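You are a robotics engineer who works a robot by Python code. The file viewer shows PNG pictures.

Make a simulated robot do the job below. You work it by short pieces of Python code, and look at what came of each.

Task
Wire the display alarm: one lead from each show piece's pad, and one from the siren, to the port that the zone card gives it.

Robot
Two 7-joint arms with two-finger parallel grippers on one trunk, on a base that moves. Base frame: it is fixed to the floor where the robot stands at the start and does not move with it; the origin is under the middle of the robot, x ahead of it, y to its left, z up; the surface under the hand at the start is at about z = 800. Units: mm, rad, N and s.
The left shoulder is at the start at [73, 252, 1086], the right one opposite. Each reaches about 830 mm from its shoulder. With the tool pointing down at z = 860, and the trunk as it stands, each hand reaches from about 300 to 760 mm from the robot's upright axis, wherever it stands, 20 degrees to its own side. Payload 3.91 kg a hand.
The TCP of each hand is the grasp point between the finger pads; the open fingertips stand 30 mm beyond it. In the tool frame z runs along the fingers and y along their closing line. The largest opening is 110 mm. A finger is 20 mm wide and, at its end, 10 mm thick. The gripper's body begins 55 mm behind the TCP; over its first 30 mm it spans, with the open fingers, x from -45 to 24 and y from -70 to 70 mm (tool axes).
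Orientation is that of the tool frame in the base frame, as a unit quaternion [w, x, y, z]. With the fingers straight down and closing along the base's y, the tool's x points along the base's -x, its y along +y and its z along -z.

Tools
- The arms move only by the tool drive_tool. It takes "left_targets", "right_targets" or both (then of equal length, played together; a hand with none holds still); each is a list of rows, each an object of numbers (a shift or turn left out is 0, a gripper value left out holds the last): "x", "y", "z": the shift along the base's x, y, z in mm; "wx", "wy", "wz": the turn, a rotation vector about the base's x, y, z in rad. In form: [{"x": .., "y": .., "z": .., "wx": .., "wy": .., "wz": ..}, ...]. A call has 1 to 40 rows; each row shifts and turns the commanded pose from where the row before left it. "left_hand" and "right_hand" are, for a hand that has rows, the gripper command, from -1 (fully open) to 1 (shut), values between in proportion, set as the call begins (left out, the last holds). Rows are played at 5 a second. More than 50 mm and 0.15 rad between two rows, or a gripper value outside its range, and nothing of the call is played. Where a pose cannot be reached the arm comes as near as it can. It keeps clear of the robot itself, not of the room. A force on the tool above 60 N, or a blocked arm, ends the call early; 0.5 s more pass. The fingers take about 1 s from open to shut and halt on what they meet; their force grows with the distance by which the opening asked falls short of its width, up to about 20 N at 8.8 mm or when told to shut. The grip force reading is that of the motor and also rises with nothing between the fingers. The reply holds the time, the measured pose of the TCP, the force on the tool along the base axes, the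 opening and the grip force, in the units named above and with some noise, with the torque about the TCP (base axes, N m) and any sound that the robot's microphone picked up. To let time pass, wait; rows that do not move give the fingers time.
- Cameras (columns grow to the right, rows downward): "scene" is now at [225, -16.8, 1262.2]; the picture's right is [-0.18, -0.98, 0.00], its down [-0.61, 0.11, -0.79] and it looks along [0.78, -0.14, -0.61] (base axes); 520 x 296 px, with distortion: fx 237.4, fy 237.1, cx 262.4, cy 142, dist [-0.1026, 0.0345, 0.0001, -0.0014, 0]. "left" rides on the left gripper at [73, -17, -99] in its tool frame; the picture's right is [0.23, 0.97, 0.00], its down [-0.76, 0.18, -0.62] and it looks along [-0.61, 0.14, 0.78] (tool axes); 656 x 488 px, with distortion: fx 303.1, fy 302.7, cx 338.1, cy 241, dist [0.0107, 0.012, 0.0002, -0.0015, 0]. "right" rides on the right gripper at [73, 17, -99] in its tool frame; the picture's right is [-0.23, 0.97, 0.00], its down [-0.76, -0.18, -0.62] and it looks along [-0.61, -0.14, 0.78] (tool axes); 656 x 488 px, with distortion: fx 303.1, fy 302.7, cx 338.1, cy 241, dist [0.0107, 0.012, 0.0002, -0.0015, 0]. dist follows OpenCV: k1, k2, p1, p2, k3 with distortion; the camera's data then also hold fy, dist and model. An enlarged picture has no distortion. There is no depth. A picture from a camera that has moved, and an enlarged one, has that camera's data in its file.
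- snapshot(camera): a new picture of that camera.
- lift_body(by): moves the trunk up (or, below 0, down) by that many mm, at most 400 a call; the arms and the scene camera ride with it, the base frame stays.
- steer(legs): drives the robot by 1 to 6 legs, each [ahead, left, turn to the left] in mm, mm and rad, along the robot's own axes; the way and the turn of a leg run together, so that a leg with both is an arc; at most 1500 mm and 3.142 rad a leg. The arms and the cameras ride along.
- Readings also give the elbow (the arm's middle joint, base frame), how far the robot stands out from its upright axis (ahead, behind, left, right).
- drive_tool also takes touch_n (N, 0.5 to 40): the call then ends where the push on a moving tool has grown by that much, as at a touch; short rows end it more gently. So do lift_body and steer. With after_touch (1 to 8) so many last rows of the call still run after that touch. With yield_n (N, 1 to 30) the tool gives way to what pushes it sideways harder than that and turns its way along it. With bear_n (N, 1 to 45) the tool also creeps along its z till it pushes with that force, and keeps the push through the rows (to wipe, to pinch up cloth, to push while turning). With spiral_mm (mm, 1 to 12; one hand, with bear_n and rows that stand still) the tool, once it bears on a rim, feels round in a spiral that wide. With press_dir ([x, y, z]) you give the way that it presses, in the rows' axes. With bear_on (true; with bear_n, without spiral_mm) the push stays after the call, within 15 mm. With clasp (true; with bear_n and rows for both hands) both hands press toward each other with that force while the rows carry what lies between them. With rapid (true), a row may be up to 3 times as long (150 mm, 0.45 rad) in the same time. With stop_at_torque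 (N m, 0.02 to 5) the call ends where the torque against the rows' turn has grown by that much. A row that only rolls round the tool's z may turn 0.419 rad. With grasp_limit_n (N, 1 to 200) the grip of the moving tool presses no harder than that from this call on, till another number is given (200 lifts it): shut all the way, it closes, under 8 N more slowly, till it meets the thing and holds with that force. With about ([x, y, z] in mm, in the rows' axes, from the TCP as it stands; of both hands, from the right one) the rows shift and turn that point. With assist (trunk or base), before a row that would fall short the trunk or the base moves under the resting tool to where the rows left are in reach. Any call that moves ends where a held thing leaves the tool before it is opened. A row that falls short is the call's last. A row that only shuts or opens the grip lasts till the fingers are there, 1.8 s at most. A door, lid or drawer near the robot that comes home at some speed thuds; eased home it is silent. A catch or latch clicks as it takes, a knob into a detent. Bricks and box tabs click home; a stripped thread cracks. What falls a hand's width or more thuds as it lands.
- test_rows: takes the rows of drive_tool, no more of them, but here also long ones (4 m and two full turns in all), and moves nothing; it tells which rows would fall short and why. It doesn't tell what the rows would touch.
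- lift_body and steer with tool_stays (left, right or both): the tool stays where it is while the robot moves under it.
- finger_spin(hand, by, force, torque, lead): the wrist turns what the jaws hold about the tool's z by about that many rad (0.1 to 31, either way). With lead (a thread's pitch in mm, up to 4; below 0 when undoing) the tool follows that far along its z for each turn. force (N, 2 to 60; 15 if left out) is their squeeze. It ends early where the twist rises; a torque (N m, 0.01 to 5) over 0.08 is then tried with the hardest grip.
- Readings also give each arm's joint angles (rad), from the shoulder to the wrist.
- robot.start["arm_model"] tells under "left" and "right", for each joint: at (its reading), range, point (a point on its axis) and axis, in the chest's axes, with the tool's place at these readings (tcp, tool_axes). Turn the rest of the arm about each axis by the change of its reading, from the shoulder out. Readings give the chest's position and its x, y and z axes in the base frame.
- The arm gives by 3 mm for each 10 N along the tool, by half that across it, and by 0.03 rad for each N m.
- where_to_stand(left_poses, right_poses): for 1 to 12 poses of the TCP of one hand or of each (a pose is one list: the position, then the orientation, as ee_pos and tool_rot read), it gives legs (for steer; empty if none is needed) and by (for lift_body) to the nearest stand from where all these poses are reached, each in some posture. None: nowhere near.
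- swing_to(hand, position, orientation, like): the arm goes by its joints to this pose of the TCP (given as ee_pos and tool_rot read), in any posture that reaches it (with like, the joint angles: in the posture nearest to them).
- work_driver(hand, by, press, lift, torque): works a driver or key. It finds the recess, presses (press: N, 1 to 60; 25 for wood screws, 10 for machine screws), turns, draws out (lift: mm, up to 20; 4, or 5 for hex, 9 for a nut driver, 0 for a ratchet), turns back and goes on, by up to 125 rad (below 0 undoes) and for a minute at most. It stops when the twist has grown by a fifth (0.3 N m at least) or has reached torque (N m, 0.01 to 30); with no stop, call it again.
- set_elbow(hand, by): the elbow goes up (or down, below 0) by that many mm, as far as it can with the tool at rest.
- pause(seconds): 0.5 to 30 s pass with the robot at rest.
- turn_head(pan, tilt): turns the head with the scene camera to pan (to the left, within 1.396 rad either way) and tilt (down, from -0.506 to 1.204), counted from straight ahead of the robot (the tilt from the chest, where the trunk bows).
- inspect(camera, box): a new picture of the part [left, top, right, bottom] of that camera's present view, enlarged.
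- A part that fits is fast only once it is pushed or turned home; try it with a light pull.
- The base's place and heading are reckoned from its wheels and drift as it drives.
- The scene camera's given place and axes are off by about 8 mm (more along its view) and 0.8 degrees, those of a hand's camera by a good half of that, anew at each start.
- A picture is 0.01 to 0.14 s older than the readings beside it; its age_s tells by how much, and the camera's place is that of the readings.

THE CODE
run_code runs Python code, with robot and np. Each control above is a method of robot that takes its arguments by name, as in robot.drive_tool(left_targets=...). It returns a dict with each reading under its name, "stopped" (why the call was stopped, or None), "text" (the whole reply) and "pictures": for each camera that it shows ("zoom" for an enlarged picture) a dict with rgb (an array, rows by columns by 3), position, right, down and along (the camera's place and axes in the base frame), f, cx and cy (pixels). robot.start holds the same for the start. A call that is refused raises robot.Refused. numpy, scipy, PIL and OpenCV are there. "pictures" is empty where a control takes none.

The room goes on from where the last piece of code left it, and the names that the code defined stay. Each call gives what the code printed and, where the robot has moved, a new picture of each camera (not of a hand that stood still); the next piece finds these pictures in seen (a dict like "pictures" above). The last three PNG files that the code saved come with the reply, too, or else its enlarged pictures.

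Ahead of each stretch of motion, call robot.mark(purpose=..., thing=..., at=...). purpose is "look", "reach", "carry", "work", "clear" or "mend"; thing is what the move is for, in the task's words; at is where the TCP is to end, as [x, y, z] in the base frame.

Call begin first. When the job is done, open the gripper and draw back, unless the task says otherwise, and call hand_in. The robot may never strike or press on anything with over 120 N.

Request:
begin()

```text
The code runs in /workdir/runs/start0.
t: 0.0
left_ee_pos: [526.7, 119.7, 1117.8]
left_tool_rot: [0.001, -0.001, 1.0, 0.0]
left_ft_force: [-0.1, -0.1, -0.4]
left_moment: [-0.04, 0.01, 0.01]
left_opening: 110.3
left_grip_force: 0.0
left_joint angles: [2.414, 0.412, -1.34, 1.431, -1.325, 1.95, -2.042]
left_elbow: [374.8, 360.5, 1187.3]
right_ee_pos: [495.5, -333.3, 1144.6]
right_tool_rot: [0.0, 0.0, 1.0, 0.0]
right_ft_force: [-0.5, -0.5, 0.2]
right_moment: [-0.01, 0.04, 0.02]
right_opening: 110.2
right_grip_force: 0.1
right_joint angles: [0.01, 2.377, 0.778, 1.566, 2.246, -1.637, 0.529]
right_elbow: [220.0, -467.8, 1295.0]
trunk travel left (down, up): [-350.0, 164.0]
robot x, y, heading: [-0.5, 0.1, 0.006]
stands out: [577.0, 306.0, 433.0, 548.0]
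chest position: [56.8, 0.9, 1096.0]
chest axes: [[0.8595, 0.0, -0.5112], [0.0, 1.0, 0.0], [0.5112, 0.0, 0.8595]]
head pan, tilt: [-0.178, 0.661]
at 0 s; pictures: scene, right, left
```

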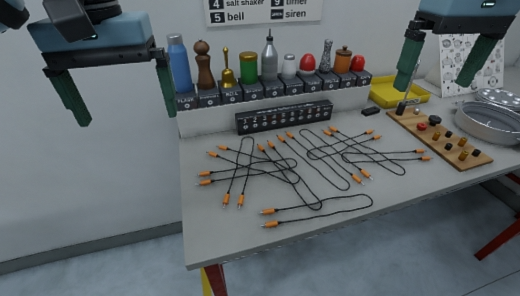

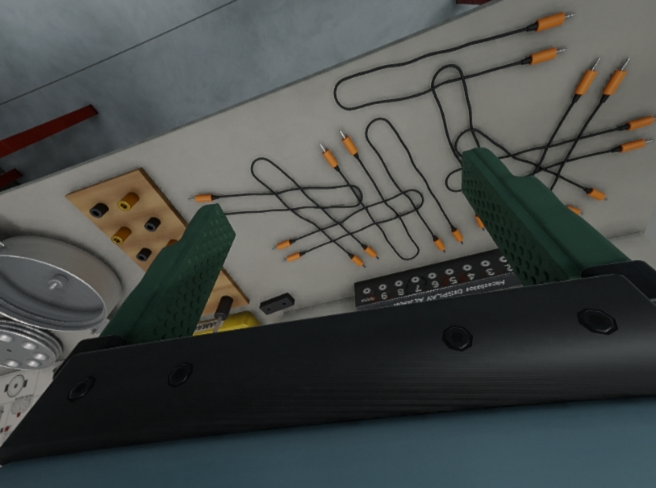

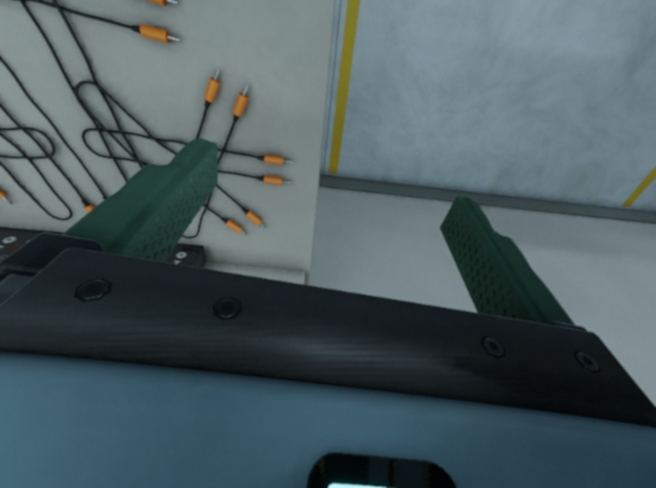

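```python
import json
print({k:(v if k not in('pictures','text') else None) for k,v in robot.start.items()})
from PIL import Image
def save(p,name): Image.fromarray(np.asarray(p['rgb']).astype(np.uint8)).save(name)
r=robot.inspect(camera='scene',box=[165,20,385,145]); z=r['pictures']['zoom']; print({k:(v if k!='rgb' else v.shape) for k,v in z.items()}); save(z,'a.png')
r=robot.inspect(camera='scene',box=[180,115,440,245]); save(r['pictures']['zoom'],'b.png')
r=robot.inspect(camera='scene',box=[195,0,335,40]); save(r['pictures']['zoom'],'c.png')
```

```text
{'stopped': None, 'text': None, 't': 0.0, 'left_ee_pos': [526.7, 119.7, 1117.8], 'left_tool_rot': [0.001, -0.001, 1.0, 0.0], 'left_ft_force': [-0.1, -0.1, -0.4], 'left_moment': [-0.04, 0.01, 0.01], 'left_opening': 110.3, 'left_grip_force': 0.0, 'left_joint angles': [2.414, 0.412, -1.34, 1.431, -1.325, 1.95, -2.042], 'left_elbow': [374.8, 360.5, 1187.3], 'right_ee_pos': [495.5, -333.3, 1144.6], 'right_tool_rot': [0.0, 0.0, 1.0, 0.0], 'right_ft_force': [-0.5, -0.5, 0.2], 'right_moment': [-0.01, 0.04, 0.02], 'right_opening': 110.2, 'right_grip_force': 0.1, 'right_joint angles': [0.01, 2.377, 0.778, 1.566, 2.246, -1.637, 0.529], 'right_elbow': [220.0, -467.8, 1295.0], 'trunk travel left (down, up)': [-350.0, 164.0], 'robot x, y, heading': [-0.5, 0.1, 0.006], 'stands out': [577.0, 306.0, 433.0, 548.0], 'chest position': [56.8, 0.9, 1096.0], 'chest axes': [[0.8595, 0.0, -0.5112], [0.0, 1.0, 0.0], [0.5112, 0.0, 0.8595]], 'head pan, tilt': [-0.178, 0.661], 'pictures': None, 'arm_model': {'left': {'at': [2.41396, 0.41277, -1.34111, 1.43152, -1.3247, 1.94936, -2.04221], 'range': [[-1.15192, 2.96706], [-0.40143, 2.56563], [-2.56563, 2.56563], [0.03491, 2.51327], [-2.86234, 2.86234], [-2.00713, 2.00713], [-3.00197, 3.00197]], 'point':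 [[20.0, 182.0, 0.0], [20.0, 252.0, 0.0], [80.8, 292.0, 68.3], [225.4, 358.7, 241.0], [260.2, 293.0, 311.9], [296.4, 120.1, 423.4], [324.6, 120.1, 376.2]], 'axis': [[0.0, -1.0, 0.0], [-0.7468, 0.0, 0.6651], [-0.6092, -0.4011, -0.6841], [0.7879, -0.2086, -0.5794], [-0.1734, 0.8276, -0.5338], [0.7651, 0.4545, 0.4562], [-0.5122, 0.0001, 0.8589]], 'slides': [False, False, False, False, False, False, False], 'tcp': [393.8, 120.1, 260.2], 'tool_axes': [[-0.8589, -0.0003, -0.5122], [-0.0003, 1.0, -0.0002], [0.5122, -0.0001, -0.8589]]}, 'right': {'at': [0.00977, 2.37784, 0.77911, 1.56504, 2.24694, -1.63642, 0.52883], 'range': [[-1.15192, 2.96706], [-0.40143, 2.56563], [-2.56563, 2.56563], [0.03491, 2.51327], [-2.86234, 2.86234], [-2.00713, 2.00713], [-3.00197, 3.00197]], 'point': [[20.0, -182.0, 0.0], [20.0, -252.0, 0.0], [19.3, -321.0, 72.1], [38.9, -466.9, 255.2], [108.0, -438.3, 325.6], [255.6, -333.1, 429.4], [283.8, -333.0, 382.1]], 'axis': [[0.0, -1.0, 0.0], [-1.0, 0.0, -0.0097], [-0.007, -0.6916, 0.7223], [-0.7074, 0.514, 0.4852], [0.7068, 0.5036, 0.4969], [0.4341, -0.8633, 0.2575], [0.5111, 0.0006, -0.8595]], 'slides': [False, False, False, False, False, False, False], 'tcp': [352.8, -332.9, 266.1], 'tool_axes': [[-0.8595, -0.0001, -0.5111], [-0.0004, 1.0, 0.0005], [0.5111, 0.0006, -0.8595]]}}}
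{'position': array([ 225. ,  -16.8, 1262.2]), 'right': array([-0.1772, -0.9842,  0.    ]), 'down': array([-0.6051,  0.109 , -0.7886]), 'along': array([ 0.7761, -0.1398, -0.6149]), 'f': 532.1, 'cx': 228.5, 'cy': 288.2, 'age_s': 0.035, 'rgb': (295, 520, 3)}
at 0 s; pictures: a.png, b.png, c.png
```

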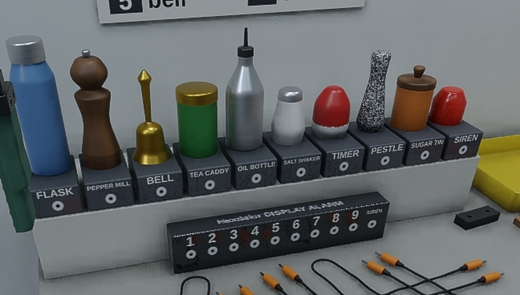

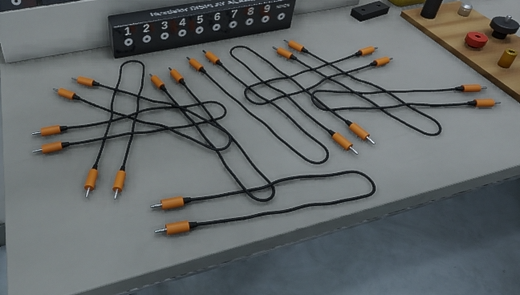

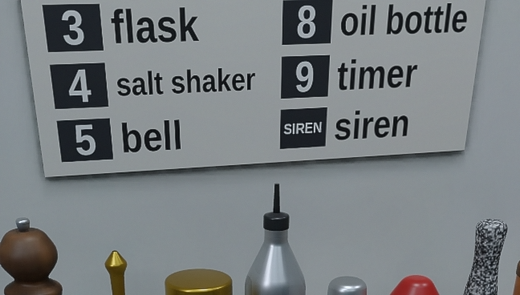

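```python
scene0=robot.start['pictures']['scene']
robot.mark(purpose='look',thing='zone card',at=[526.7,119.7,1117.8])
r=robot.turn_head(pan=-0.178,tilt=0.25)
print(r['text'])
r=robot.inspect(camera='scene',box=[180,30,350,150]); save(r['pictures']['zoom'],'a.png')
```

```text
t: 1.3
left_ee_pos: [526.7, 119.7, 1117.8]
left_tool_rot: [0.001, -0.001, 1.0, 0.0]
left_ft_force: [0.1, 0.6, -0.7]
left_moment: [0.02, 0.0, -0.03]
left_opening: 110.3
left_grip_force: 0.0
left_joint angles: [2.414, 0.412, -1.34, 1.431, -1.325, 1.95, -2.042]
left_elbow: [374.8, 360.5, 1187.3]
right_ee_pos: [495.5, -333.3, 1144.6]
right_tool_rot: [0.0, 0.0, 1.0, 0.0]
right_ft_force: [-0.7, -0.6, -0.6]
right_moment: [0.0, -0.01, 0.02]
right_opening: 110.2
right_grip_force: 0.0
right_joint angles: [0.01, 2.377, 0.778, 1.566, 2.246, -1.637, 0.529]
right_elbow: [220.0, -467.8, 1295.0]
trunk travel left (down, up): [-350.0, 164.0]
robot x, y, heading: [-0.5, 0.1, 0.006]
stands out: [577.0, 306.0, 433.0, 548.0]
chest position: [56.8, 0.9, 1096.0]
chest axes: [[0.8595, 0.0, -0.5112], [0.0, 1.0, 0.0], [0.5112, 0.0, 0.8595]]
head pan, tilt: [-0.178, 0.248]
at 1 s; pictures: scene, a.png
```

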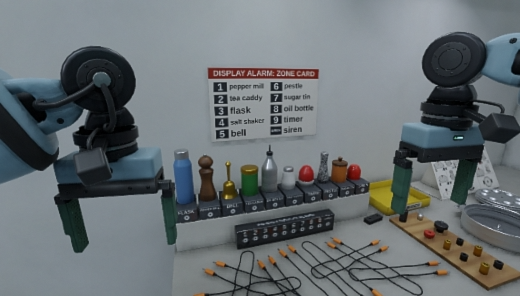

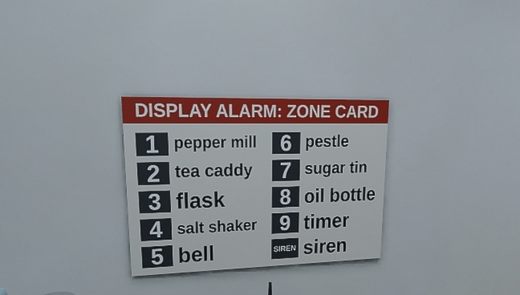

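```python
import cv2, pickle
def zoom(cam,box,name=None,up=1):
    r=robot.inspect(camera=cam,box=[int(b) for b in box]); z=r['pictures']['zoom']
    if name:
        im=Image.fromarray(np.asarray(z['rgb']).astype(np.uint8))
        if up!=1: im=im.resize((int(im.width*up),int(im.height*up)),Image.LANCZOS)
        im.save(name)
    return z
def ray(p,u,v):
    if 'dist' in p and p['dist'] is not None and np.any(np.array(p['dist'])!=0):
        K=np.array([[p['f'],0,p['cx']],[0,p.get('fy',p['f']),p['cy']],[0,0,1.]])
        x,y=cv2.undistortPoints(np.array([[[u,v]]],float),K,np.array(p['dist'],float))[0,0]
    else:
        x=(u-p['cx'])/p['f']; y=(v-p['cy'])/p.get('fy',p['f'])
    d=np.array(p['along'])+x*np.array(p['right'])+y*np.array(p['down'])
    return np.array(p['position'],float),d/np.linalg.norm(d)
def onz(p,u,v,z):
    o,d=ray(p,u,v); return o+d*(z-o[2])/d[2]
print({k:(v if k!='rgb' else v.shape) for k,v in seen['scene'].items()})
zA=zoom('scene',[170,185,257,235],'a.png',2)
zB=zoom('scene',[230,200,340,262],'b.png',2)
zC=zoom('scene',[290,155,377,205],'c.png',2)
for z in (zA,zB,zC): print({k:(v if k!='rgb' else v.shape) for k,v in z.items()})
```

```text
{'position': array([ 233.8,  -18.4, 1303.8]), 'right': array([-0.1772, -0.9842,  0.    ]), 'down': array([-0.2417,  0.0435, -0.9694]), 'along': array([ 0.954 , -0.1718, -0.2456]), 'f': 237.4, 'cx': 262.4, 'cy': 142.0, 'fy': 237.1, 'dist': array([-1.026e-01,  3.450e-02,  1.000e-04, -1.400e-03,  0.000e+00]), 'model': 'radial', 'age_s': 0.044, 'rgb': (296, 520, 3)}
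{'position': array([ 233.8,  -18.4, 1303.8]), 'right': array([-0.1772, -0.9842,  0.    ]), 'down': array([-0.2417,  0.0435, -0.9694]), 'along': array([ 0.954 , -0.1718, -0.2456]), 'f': 1332.7, 'cx': 541.6, 'cy': -242.5, 'age_s': 0.044, 'rgb': (295, 520, 3)}
{'position': array([ 233.8,  -18.4, 1303.8]), 'right': array([-0.1772, -0.9842,  0.    ]), 'down': array([-0.2417,  0.0435, -0.9694]), 'along': array([ 0.954 , -0.1718, -0.2456]), 'f': 1059.9, 'cx': 154.1, 'cy': -261.1, 'age_s': 0.044, 'rgb': (295, 520, 3)}
{'position': array([ 233.8,  -18.4, 1303.8]), 'right': array([-0.1772, -0.9842,  0.    ]), 'down': array([-0.2417,  0.0435, -0.9694]), 'along': array([ 0.954 , -0.1718, -0.2456]), 'f': 1349.1, 'cx': -155.0, 'cy': -74.4, 'age_s': 0.044, 'rgb': (295, 520, 3)}
at 1 s; pictures: a.png, b.png, c.png
```

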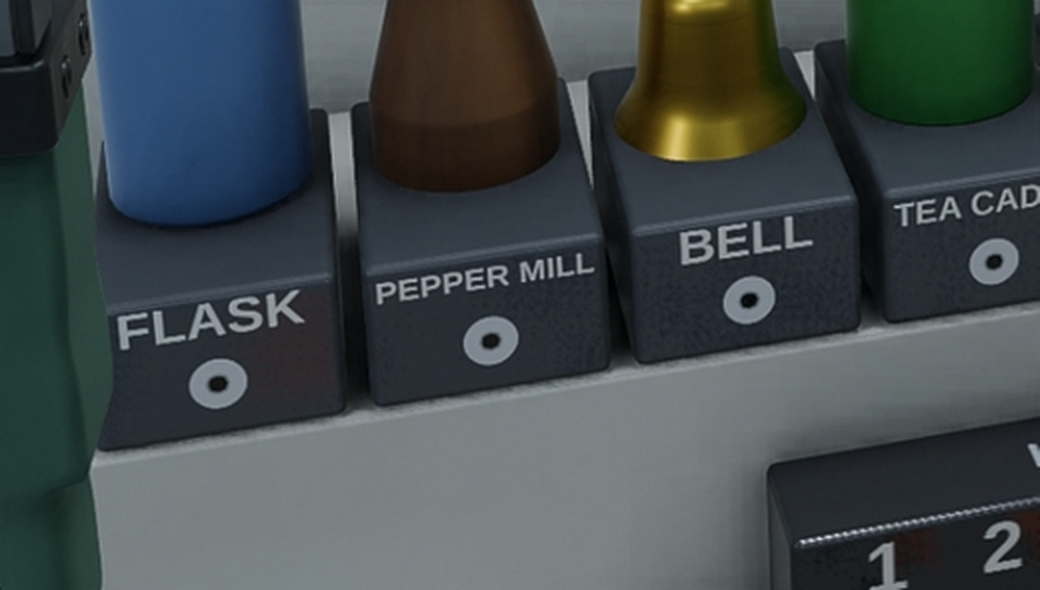

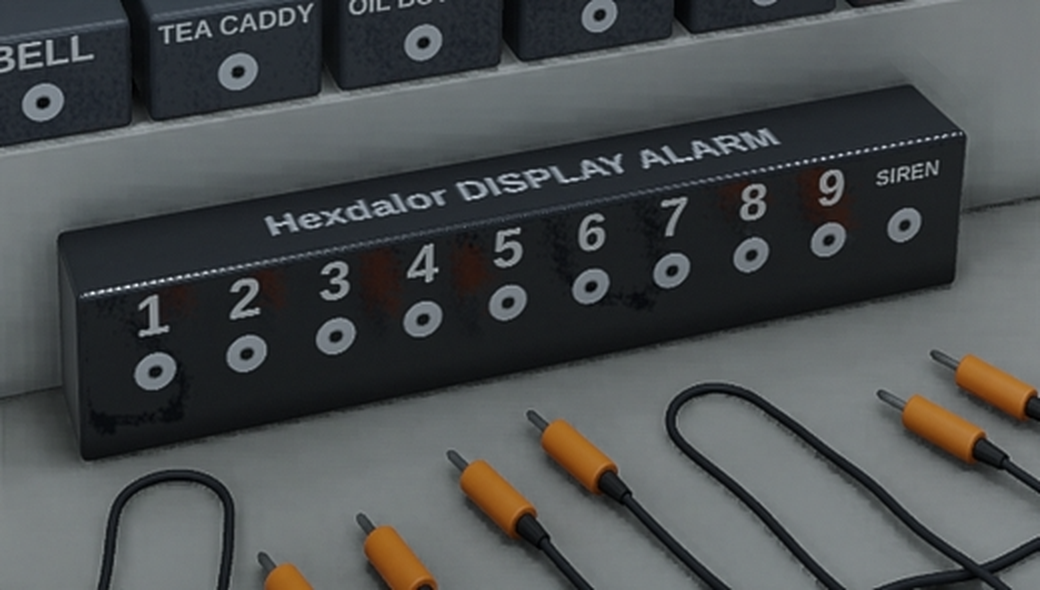

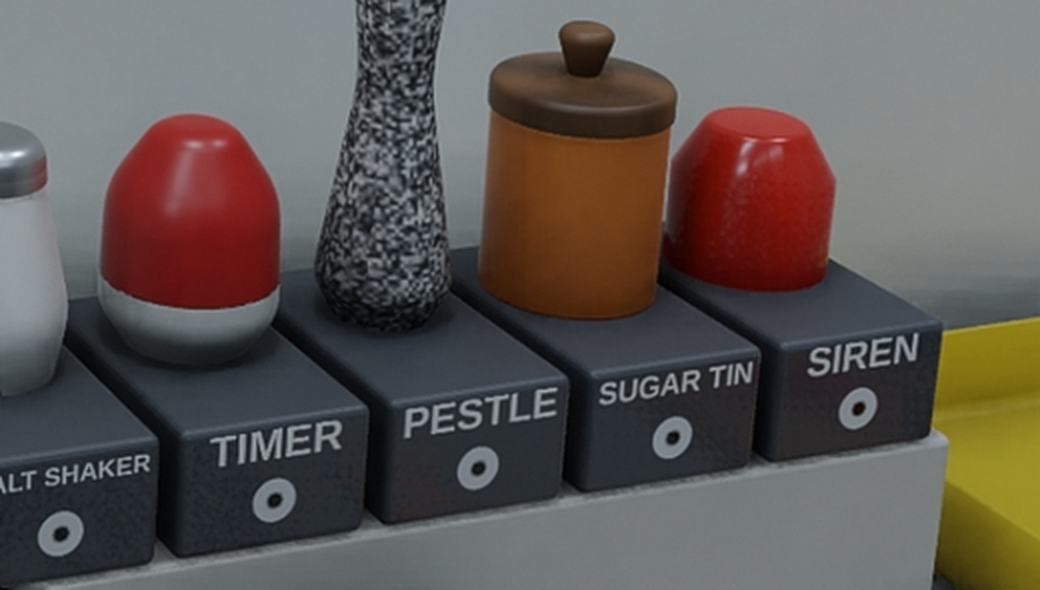

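```python
S1=[zoom('scene',b) for b in ([170,190,257,240],[230,185,317,235],[290,175,377,225],[228,205,300,255],[275,200,345,245])]
def proj(p,X):
    X=np.atleast_2d(np.array(X,float))-np.array(p['position'])
    R=np.array([p['right'],p['down'],p['along']])
    c=X@R.T
    x=c[:,0]/c[:,2]; y=c[:,1]/c[:,2]
    if p.get('dist') is not None:
        k1,k2,p1,p2,k3=p['dist']; r2=x*x+y*y; g=1+k1*r2+k2*r2**2+k3*r2**3
        x,y=x*g+2*p1*x*y+p2*(r2+2*x*x), y*g+p1*(r2+2*y*y)+2*p2*x*y
    return np.c_[p['f']*x+p['cx'],p.get('fy',p['f'])*y+p['cy']]
def tri(obs):
    A=np.zeros((3,3));b=np.zeros(3)
    for p,u,v in obs:
        o,d=ray(p,u,v); M=np.eye(3)-np.outer(d,d); A+=M; b+=M@o
    X=np.linalg.solve(A,b)
    return X,[np.linalg.norm(np.cross(X-ray(p,u,v)[0],ray(p,u,v)[1])) for p,u,v in obs]
R0a=zoom('right',[345,235,525,325],'a.png',2)
R0b=zoom('right',[320,0,656,250],'b.png',2)
R0c=zoom('right',[180,100,480,290],'c.png',2)
for z in (R0a,): print({k:(v if k!='rgb' else v.shape) for k,v in z.items()})
for uv in [(188,270),(520,165),(180,139),(237,135),(332,119)]:
    print(uv,onz(scene0,*uv,800).round())
```

```text
{'position': array([ 421.3, -316. , 1244.1]), 'right': array([ 2.257e-01,  9.742e-01, -6.000e-04]), 'down': array([ 0.7622, -0.1762,  0.6229]), 'along': array([ 0.6067, -0.141 , -0.7823]), 'f': 1108.2, 'cx': -25.4, 'cy': 101.7, 'age_s': 0.03, 'rgb': (489, 656, 3)}
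(188, 270) [441.  88. 800.]
(520, 165) [ 558. -871.  800.]
(180, 139) [872. 139. 800.]
(237, 135) [860. -46. 800.]
(332, 119) [ 898. -397.  800.]
at 1 s; pictures: a.png, b.png, c.png
```

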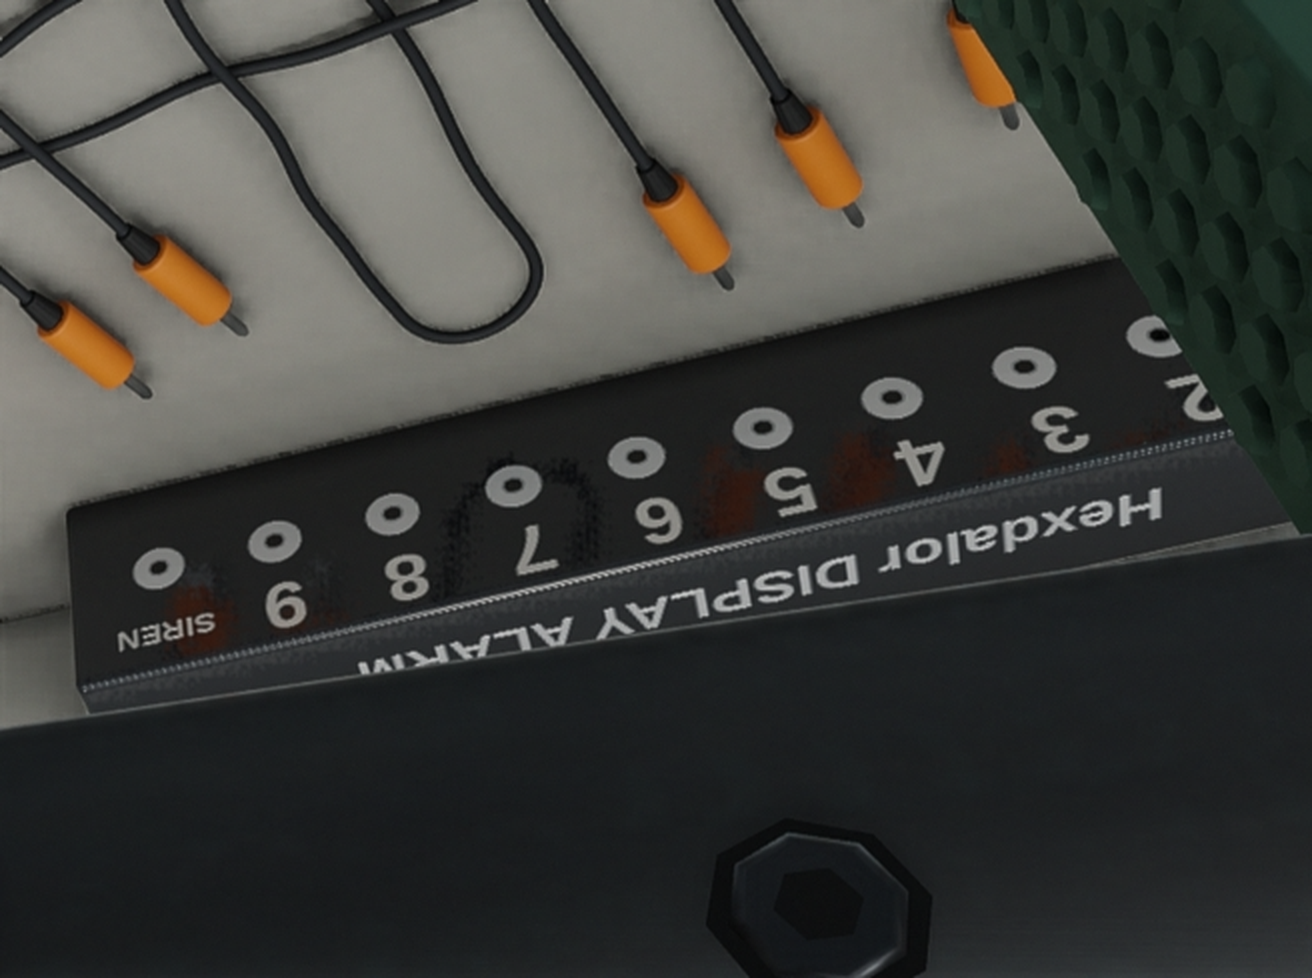

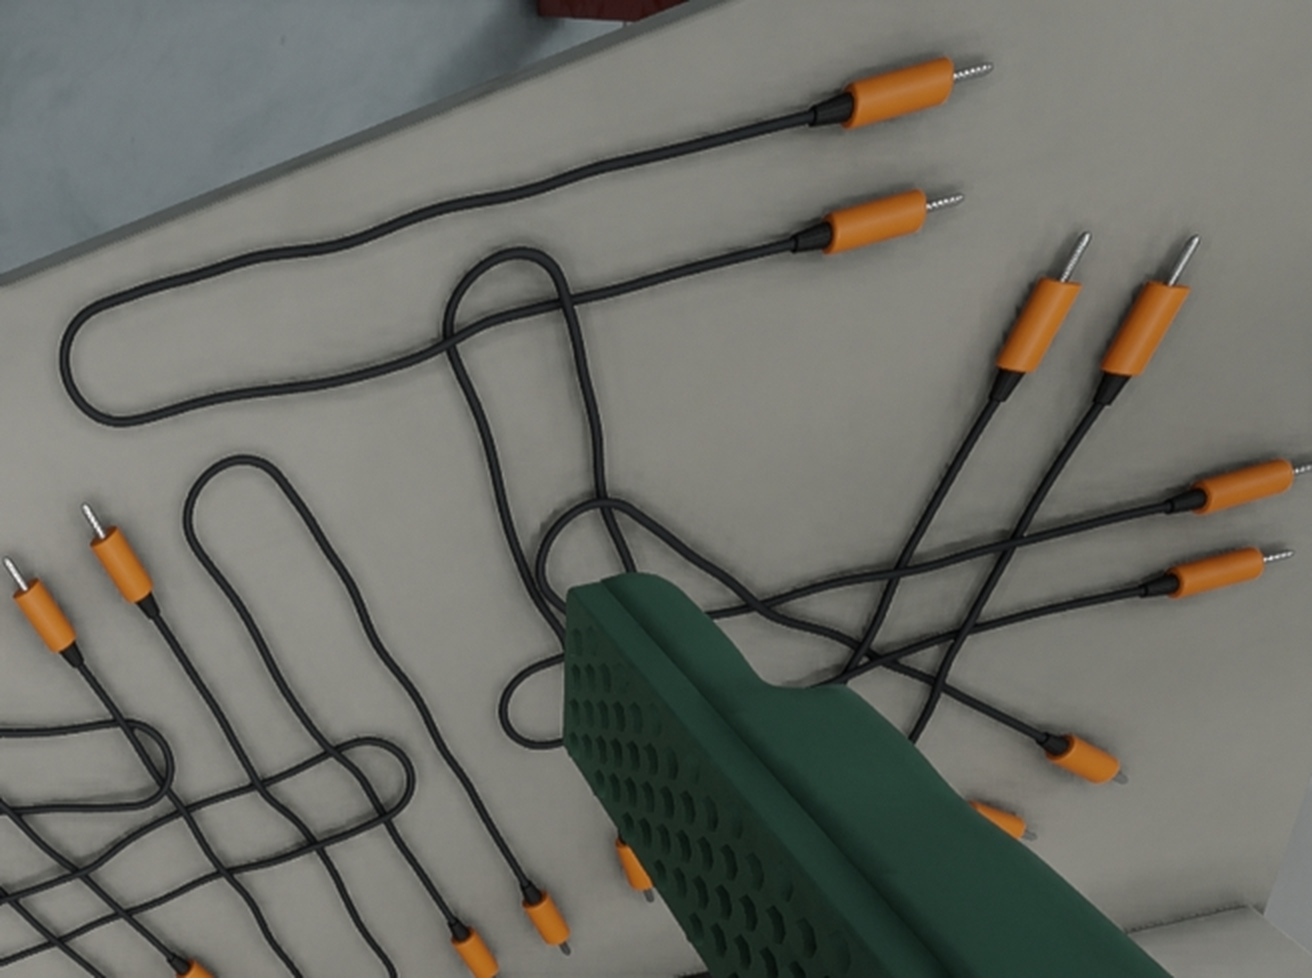

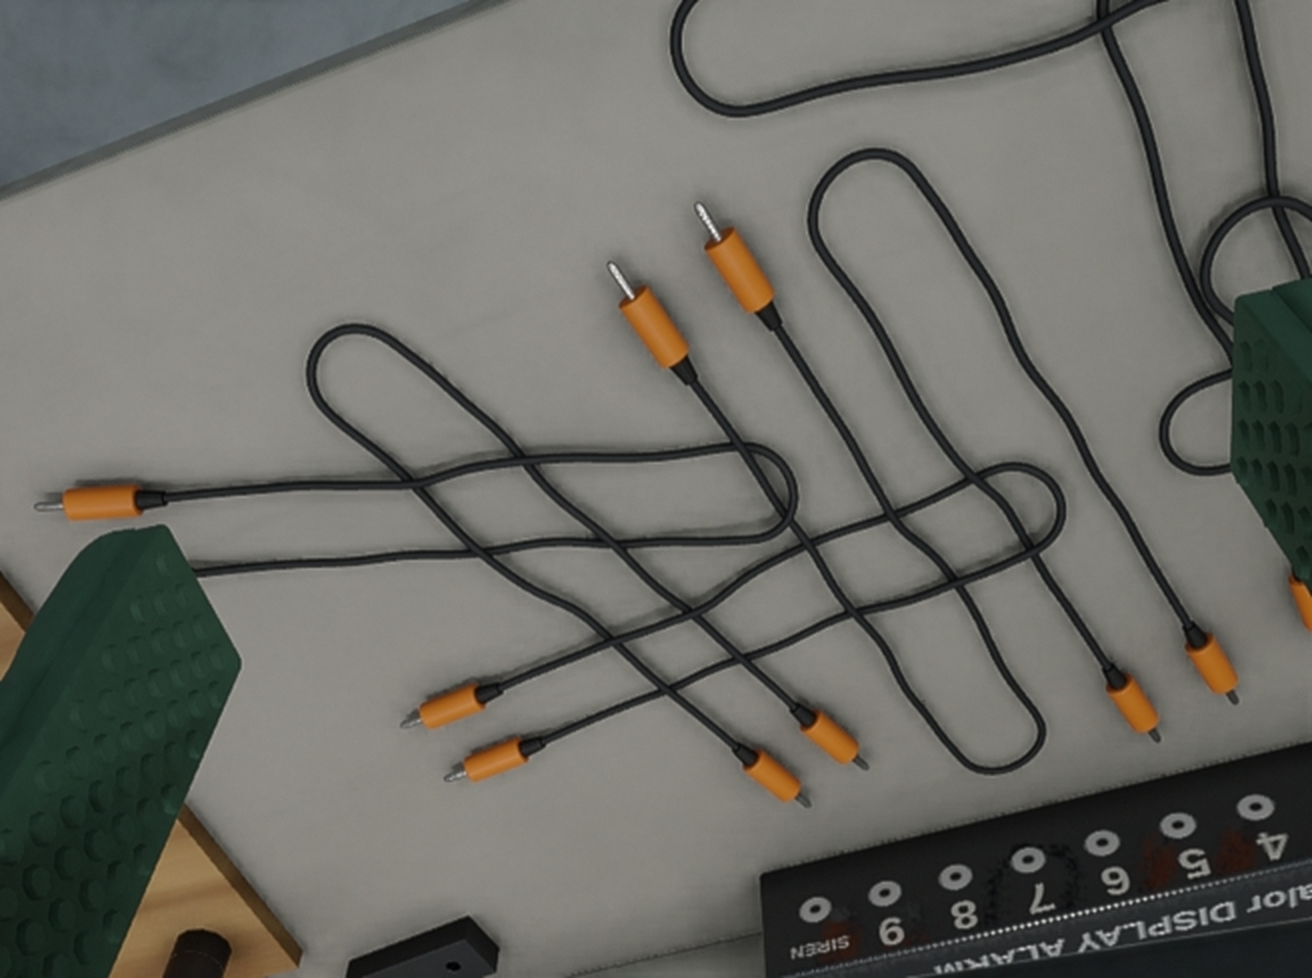

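```python
from scipy import ndimage as ndi, optimize as opt
def rings(p,amin=40,amax=20000,show=None):
    im=np.asarray(p['rgb']).astype(np.float32); g=im.mean(2)
    out=[]
    for th in (60,75,90,110,130,150):
        m=(g>th).astype(np.uint8)
        cs,h=cv2.findContours(m,cv2.RETR_CCOMP,cv2.CHAIN_APPROX_NONE)
        if h is None: continue
        for i,c in enumerate(cs):
            if h[0][i][3]!=-1 or h[0][i][2]==-1 or len(c)<12: continue
            A=cv2.contourArea(c)
            if not amin<A<amax: continue
            (x,y),(a,b),an=cv2.fitEllipse(c)
            if abs(np.pi*a*b/4/A-1)>0.06 or min(a,b)/max(a,b)<0.35: continue
            ch=cs[h[0][i][2]]; cc=ch[:,0].mean(0)
            if np.hypot(cc[0]-x,cc[1]-y)>0.12*max(a,b): continue
            if any(np.hypot(o[0]-x,o[1]-y)<4 for o in out): continue
            # subpixel: soft centroid of filled disc
            mk=np.zeros(g.shape,np.uint8); cv2.ellipse(mk,((x,y),(a+5,b+5),an),1,-1)
            mi=np.zeros(g.shape,np.uint8); cv2.ellipse(mi,((x,y),(a*0.65,b*0.65),an),1,-1)
            mo=np.zeros(g.shape,np.uint8); cv2.ellipse(mo,((x,y),(a+9,b+9),an),1,-1)
            hi=np.percentile(g[mk>0],85); lo=np.median(g[(mo>0)&(mk==0)])
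            if hi-lo<25: continue
            w=np.clip(((g-lo)/(hi-lo)-0.15)/0.7,0,1)*mk; w[mi>0]=1
            yy,xx=np.mgrid[:g.shape[0],:g.shape[1]]
            x2=(w*xx).sum()/w.sum(); y2=(w*yy).sum()/w.sum()
            out.append((x2,y2,max(a,b),min(a,b)))
    return sorted(out)
for z in S1+[R0a]:
    print([np.round(o,1).tolist() for o in rings(z)])
```

```text
[[109.7, 162.1, 29.3, 24.1], [245.6, 140.7, 27.9, 23.6], [374.3, 120.4, 26.6, 22.3], [445.1, 286.8, 26.3, 16.8], [496.4, 101.2, 25.8, 21.8], [501.8, 277.9, 26.0, 20.9], [514.4, 68.5, 11.8, 9.9]]
[[25.4, 151.3, 27.1, 22.8], [149.5, 131.8, 26.2, 22.0], [168.3, 98.7, 13.0, 11.0], [226.4, 89.7, 11.7, 10.3], [264.8, 214.5, 15.9, 9.4], [267.4, 113.3, 25.1, 21.1], [267.6, 287.0, 25.1, 16.5], [268.4, 83.3, 12.2, 9.9], [321.3, 278.5, 25.3, 20.0], [374.1, 268.2, 25.0, 19.5], [379.6, 95.6, 24.4, 20.0], [425.6, 258.2, 25.1, 19.2], [476.1, 248.3, 24.2, 18.8], [486.4, 78.8, 23.8, 19.4]]
[[32.8, 149.6, 23.8, 19.5], [137.4, 133.2, 23.3, 19.0], [176.0, 287.6, 22.3, 14.5], [222.7, 280.6, 23.0, 17.6], [237.0, 117.5, 23.1, 18.0], [332.1, 102.6, 22.4, 17.1], [423.1, 88.2, 21.7, 16.3]]
[[82.8, 35.6, 26.9, 22.6], [153.4, 204.8, 27.0, 21.2], [205.5, 16.3, 25.8, 21.7], [210.9, 193.5, 26.2, 20.8], [267.0, 182.6, 26.0, 20.6], [319.5, 98.0, 15.5, 8.4], [321.7, 171.9, 25.6, 20.1], [353.0, 90.7, 18.9, 11.5], [375.2, 161.4, 25.0, 19.7], [427.4, 151.2, 24.6, 19.2], [478.3, 141.3, 24.2, 19.0]]
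[[33.8, 138.9, 17.3, 10.3], [36.4, 219.9, 28.0, 22.1], [36.7, 28.9, 27.1, 22.9], [70.5, 130.8, 21.0, 12.3], [95.0, 208.4, 27.8, 21.8], [152.2, 197.2, 27.2, 21.2], [158.1, 10.2, 25.9, 21.1], [207.9, 186.3, 26.7, 20.8], [262.7, 175.6, 26.2, 20.3], [315.9, 165.1, 26.4, 20.0], [368.3, 154.8, 25.7, 19.6]]
[[78.9, 283.8, 26.4, 19.3], [136.9, 270.4, 26.9, 19.8], [195.8, 256.7, 26.8, 20.0], [256.3, 242.7, 28.1, 20.0], [317.8, 228.4, 28.4, 20.4], [381.0, 213.7, 29.7, 20.2], [418.6, 285.9, 23.4, 16.1], [445.6, 198.7, 30.5, 20.3], [461.3, 275.0, 19.1, 12.0], [511.6, 183.4, 31.5, 20.5]]
at 1 s; pictures: none, as the robot has not moved
```

```python
np.set_printoptions(suppress=True,precision=1,linewidth=150)
ps={1:(S1[3],153.4,204.8),2:(S1[3],210.9,193.5),3:(S1[3],267.0,182.6),4:(S1[4],36.4,219.9),5:(S1[4],95,208.4),6:(S1[4],152.2,197.2),7:(S1[4],207.9,186.3),8:(S1[4],262.7,175.6),9:(S1[4],315.9,165.1),10:(S1[4],368.3,154.8)}
pr={10:(78.9,283.8),9:(136.9,270.4),8:(195.8,256.7),7:(256.3,242.7),6:(317.8,228.4),5:(381.0,213.7),4:(445.6,198.7),3:(511.6,183.4)}
for k in range(3,11):
    print(k,*tri([ps[k],(R0a,*pr[k])]))
L0a=zoom('left',[0,0,328,290],'a.png',2)
L0b=zoom('left',[150,215,240,285],'b.png',1)
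print(rings(L0b))
```

```text
3 [ 849.  -139.8  840.4] [np.float64(3.231466026235892), np.float64(3.2314660262359984)]
4 [ 853.3 -171.2  839.8] [np.float64(3.3592919060838544), np.float64(3.3592919060835675)]
5 [ 857.4 -202.7  839.3] [np.float64(3.5081255778509397), np.float64(3.5081255778507936)]
6 [ 861.7 -234.4  838.8] [np.float64(3.6542168653323075), np.float64(3.654216865332514)]
7 [ 865.9 -266.   838.2] [np.float64(3.7988640328658048), np.float64(3.7988640328658416)]
8 [ 870.1 -297.9  837.7] [np.float64(3.95621913579311), np.float64(3.956219135793296)]
9 [ 874.5 -329.8  837.1] [np.float64(4.132464557798764), np.float64(4.132464557798408)]
10 [ 878.9 -361.9  836.5] [np.float64(4.323452649073996), np.float64(4.323452649073892)]
[(np.float64(231.08679738293725), np.float64(279.10757191278867), 66.39258575439453, 37.968841552734375)]
at 1 s; pictures: a.png, b.png
```

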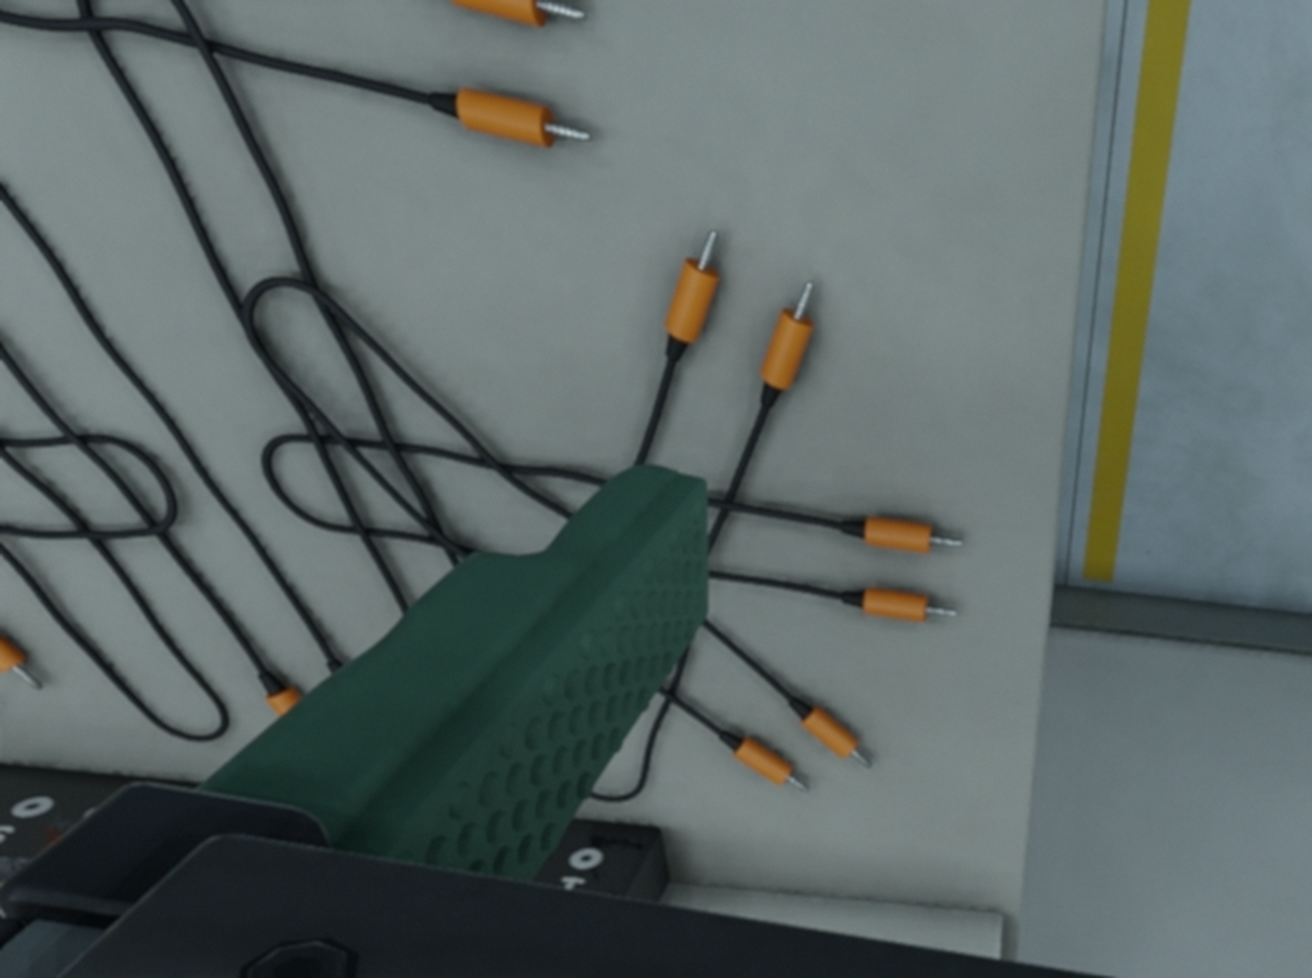

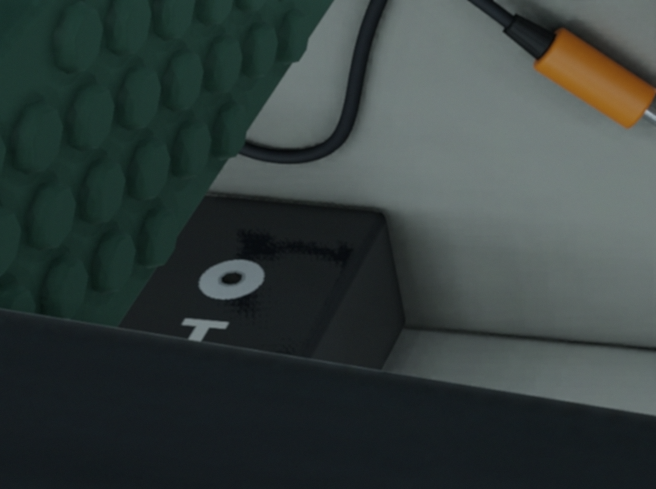

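```python
PSI=0.128; O=np.array([859.5,-218.5,0.])
def UV(): return np.array([np.cos(PSI),np.sin(PSI),0]),np.array([-np.sin(PSI),np.cos(PSI),0])
def toW(X):
    U,V=UV(); X=np.array(X,float)-O; return np.array([X@U,X@V,X[...,2]]).T
def toB(w):
    U,V=UV(); w=np.array(w,float); return O+w[...,0:1]*U+w[...,1:2]*V+w[...,2:3]*np.array([0,0,1.])
def onu(p,a,b,u):
    o,d=ray(p,a,b); U,V=UV(); return o+d*((u-(o-O)@U)/(d@U))
print('panel side', toW(onz(L0b,385,212,800)),toW(onz(L0b,405,327,800)))
print('port1 L',toW(onu(L0b,231.1,279.1,0)))
for k in ps: print(k,toW(onu(*ps[k],0)))
pp=[(S1[0],109.7,162.1),(S1[0],245.6,140.7),(S1[0],374.3,120.4),(S1[1],149.5,131.8),(S1[1],267.4,113.3),(S1[1],379.6,95.6),(S1[2],137.4,133.2),(S1[2],237,117.5),(S1[2],332.1,102.6),(S1[2],423.1,88.2)]
for q in pp: print(toW(onu(*q,42)))
def topview(pics,z=803,u=(-420,60),v=(400,-400),s=1.6,name=None,grid=True):
    H=int((u[1]-u[0])*s); W=int((v[0]-v[1])*s)
    jj,ii=np.meshgrid(np.arange(W),np.arange(H))
    w=np.stack([u[1]-ii/s,v[0]-jj/s,np.full(ii.shape,z,float)],-1).reshape(-1,3)
    X=toB(w); out=np.zeros((H,W,3),np.uint8); best=np.full((H,W),-1e9)
    for p in pics:
        px=proj(p,X).reshape(H,W,2).astype(np.float32); im=np.asarray(p['rgb']).astype(np.uint8)
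        front=((X-np.array(p['position']))@np.array(p['along'])>0).reshape(H,W)
        m=np.minimum(np.minimum(px[...,0],im.shape[1]-1-px[...,0]),np.minimum(px[...,1],im.shape[0]-1-px[...,1]))
        sc=np.where((m>0)&front,p['f']+np.minimum(m,100)*3,-1e9)
        o=cv2.remap(im,px[...,0],px[...,1],cv2.INTER_CUBIC); k=sc>best; out[k]=o[k]; best[k]=sc[k]
    if grid:
        for a in range(int(np.ceil(u[0]/50))*50,int(u[1])+1,50):
            y=int((u[1]-a)*s); cv2.line(out,(0,y),(8,y),(255,255,0),1); cv2.putText(out,str(a),(10,y+4),0,0.4,(255,255,0),1)
            for b in range(int(np.ceil(v[1]/50))*50,int(v[0])+1,50): cv2.circle(out,(int((v[0]-b)*s),y),1,(0,255,255),-1)
        for b in range(int(np.ceil(v[1]/50))*50,int(v[0])+1,50):
            x=int((v[0]-b)*s); cv2.putText(out,str(b),(x-14,H-6),0,0.4,(255,255,0),1)
    if name: Image.fromarray(out).save(name)
    return out
_=topview([scene0],name='a.png'); _=topview([R0b,R0c],name='b.png'); _=topview([L0a],name='c.png')
```

```text
panel side [  6.3 167.6 800. ] [ 46.5 166.  800. ]
port1 L [  0.  144.7 835.8]
1 [  0.  143.5 844.6]
2 [  0.  112.1 844.4]
3 [  0.   80.5 844.1]
4 [  0.   49.1 843.8]
5 [  0.   17.5 843.6]
6 [  0.  -14.1 843.4]
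7 [  0.  -45.6 843.2]
8 [  0.  -77.5 842.9]
9 [  -0.  -109.1  842.7]
10 [   0.  -141.1  842.5]
[ 42.  306.4 925.9]
[ 42.  238.8 925.6]
[ 42.  170.9 925.3]
[ 42.  102.7 925. ]
[ 42.   34.4 924.6]
[ 42.  -34.2 924.3]
[  42.  -102.9  924. ]
[  42.  -171.9  923.7]
[  42.  -241.   923.3]
[  42.  -310.5  923.1]
at 1 s; pictures: a.png, b.png, c.png
```

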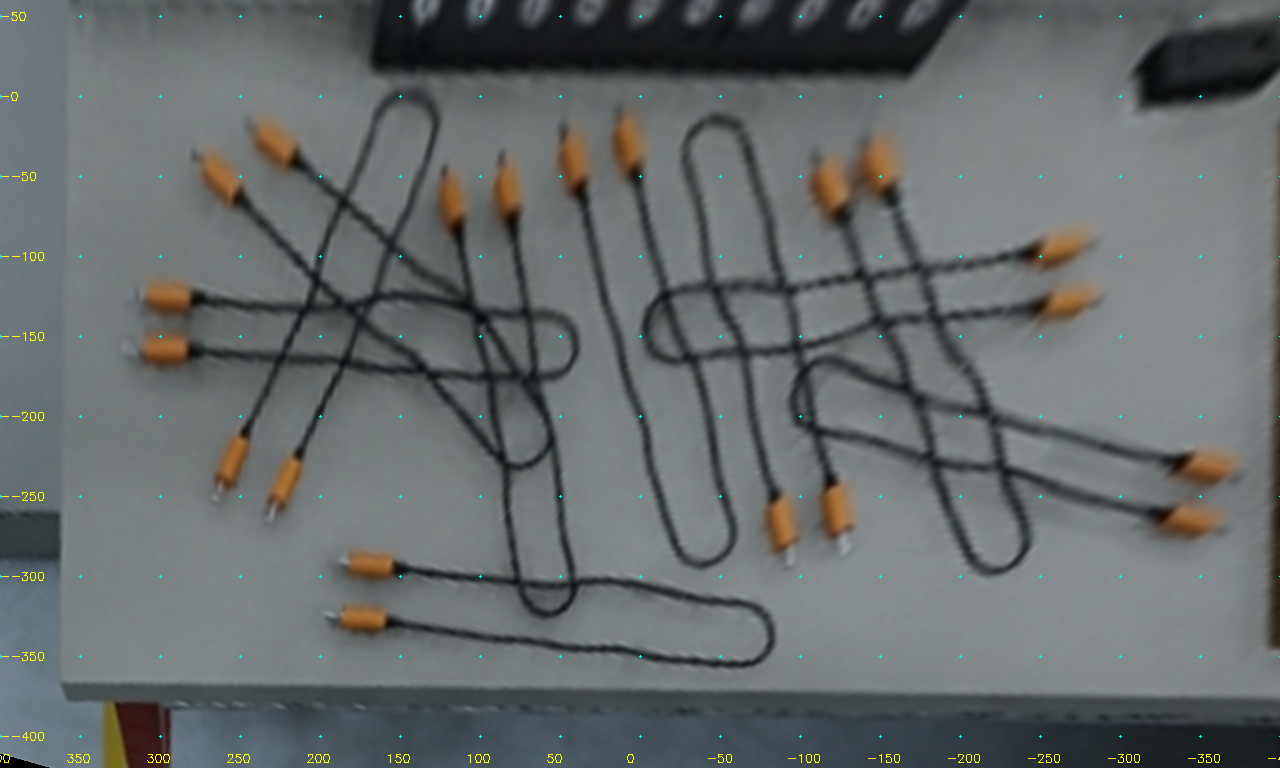

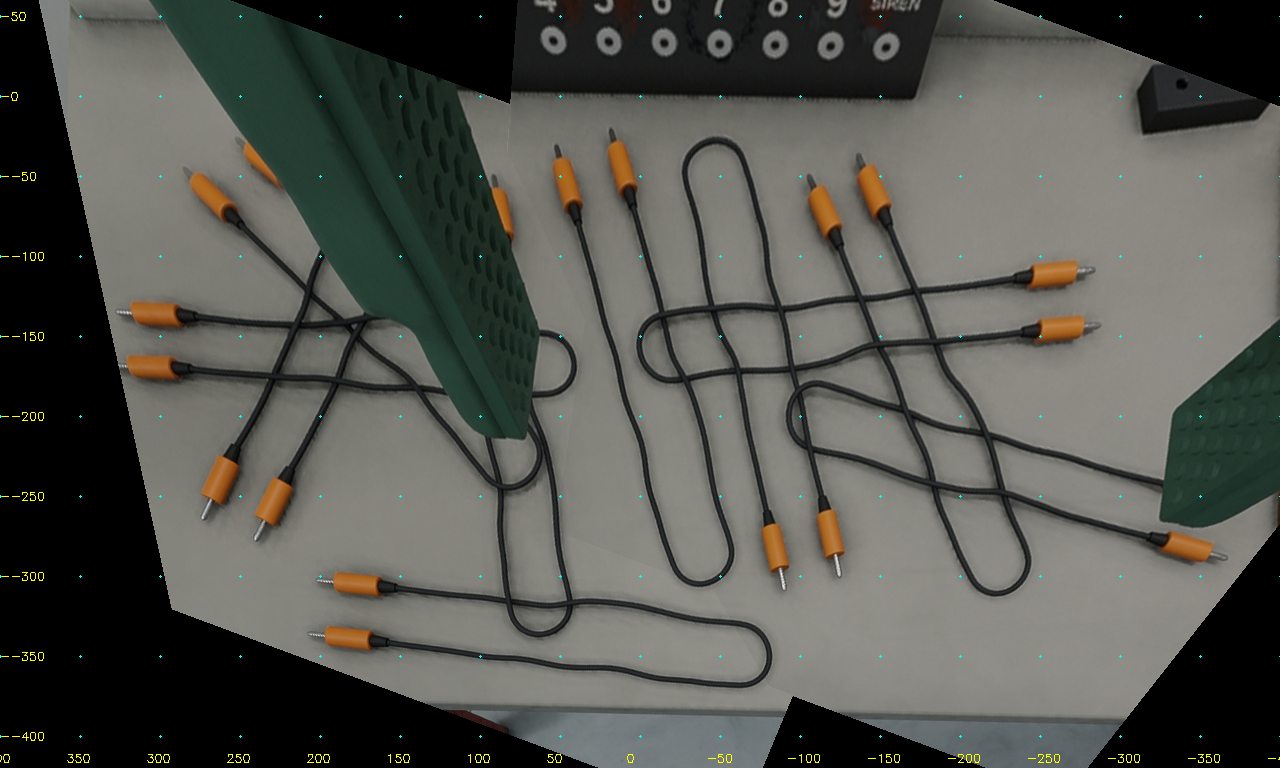

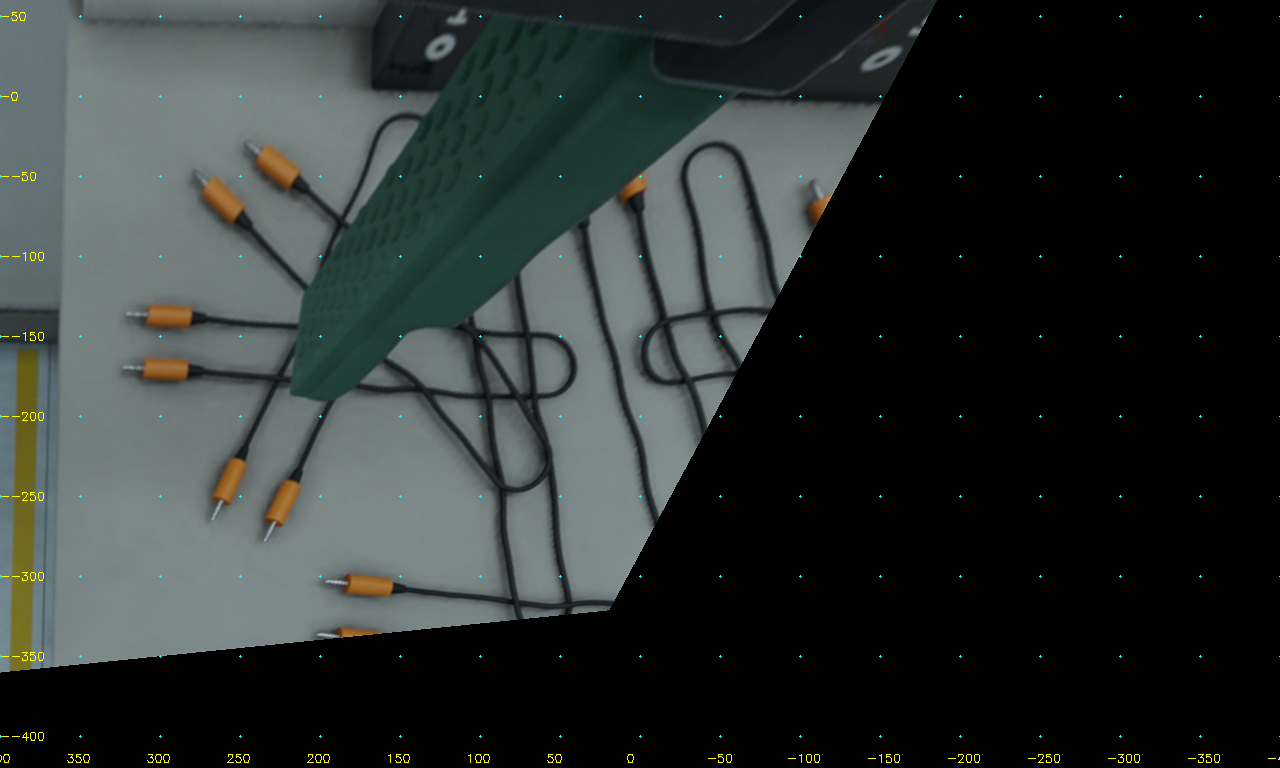

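```python
from scipy.spatial.transform import Rotation as Rot
TILT=np.radians(30)
def Rtool(yaw,tilt=None):
    # yaw: heading of the plug's pin in the base frame
    t=TILT if tilt is None else tilt
    R0=np.array([[-np.cos(t),0,np.sin(t)],[0,1,0],[-np.sin(t),0,-np.cos(t)]])
    return Rot.from_euler('z',yaw).as_matrix()@R0
def q_of(R):
    q=Rot.from_matrix(R).as_quat(); return [float(q[3]),float(q[0]),float(q[1]),float(q[2])]
def R_of(q): return Rot.from_quat([q[1],q[2],q[3],q[0]]).as_matrix()
AM=robot.start['arm_model']
def fk_chest(h,q):
    m=AM[h]; R=np.eye(3); t=np.zeros(3); pts=[];ax=[]
    for i in range(7):
        a=np.array(m['axis'][i]); a/=np.linalg.norm(a); p=np.array(m['point'][i])
        pts.append(R@p+t); ax.append(R@a)
        Ri=Rot.from_rotvec(a*(q[i]-m['at'][i])).as_matrix()
        t=R@(p-Ri@p)+t; R=R@Ri
    return R@np.array(m['tcp'])+t, R@np.array(m['tool_axes']).T, np.array(pts), np.array(ax)
leads0={'A':[(-43,227,45),(-65,260,42)],'B':[(-137,293,88),(-170,296,88)],'C':[(-240,257,158),(-254,223,156)],'D':[(-75,118,8),(-70,85,6)],'E':[(-305,169,86),(-338,173,86)],
'F':[(-52,44,12),(-42,12,14)],'G':[(-70,-114,22),(-58,-146,22)],'H':[(-110,-258,-85),(-144,-263,-87)],'I':[(-282,-85,-172),(-270,-119,-172)],'J':[(-245,-350,-104),(-281,-343,-104)]}
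def gpose(u,v,a):
    a=np.radians(a); return toB([u-13*np.cos(a),v-13*np.sin(a),832.]),Rtool(a+PSI)
def pl(p,R): return [float(x) for x in p]+q_of(R)
Lp=[pl(*gpose(*leads0[k][1])) for k in 'ABCDE']+[pl(toB([18,v,945.]),Rtool(PSI)) for v in (306,34)]+[pl(toB([-27,v,863.]),Rtool(PSI)) for v in (144,16)]
Rp=[pl(*gpose(*leads0[k][1])) for k in 'FGHIJ']+[pl(toB([18,v,945.]),Rtool(PSI)) for v in (-306,-34)]+[pl(toB([-27,v,863.]),Rtool(PSI)) for v in (-144,48)]
r=robot.where_to_stand(left_poses=Lp,right_poses=Rp); print(r['text'])
_=zoom('right',[260,160,440,260],'a.png',2)
_=zoom('right',[420,50,600,190],'b.png',2)
_=zoom('left',[0,60,170,170],'c.png',2)
```

```text
legs: [[300.0, -225.0, 0.0]]
by: 0.0
at 1 s; pictures: scene, a.png, b.png, c.png
```

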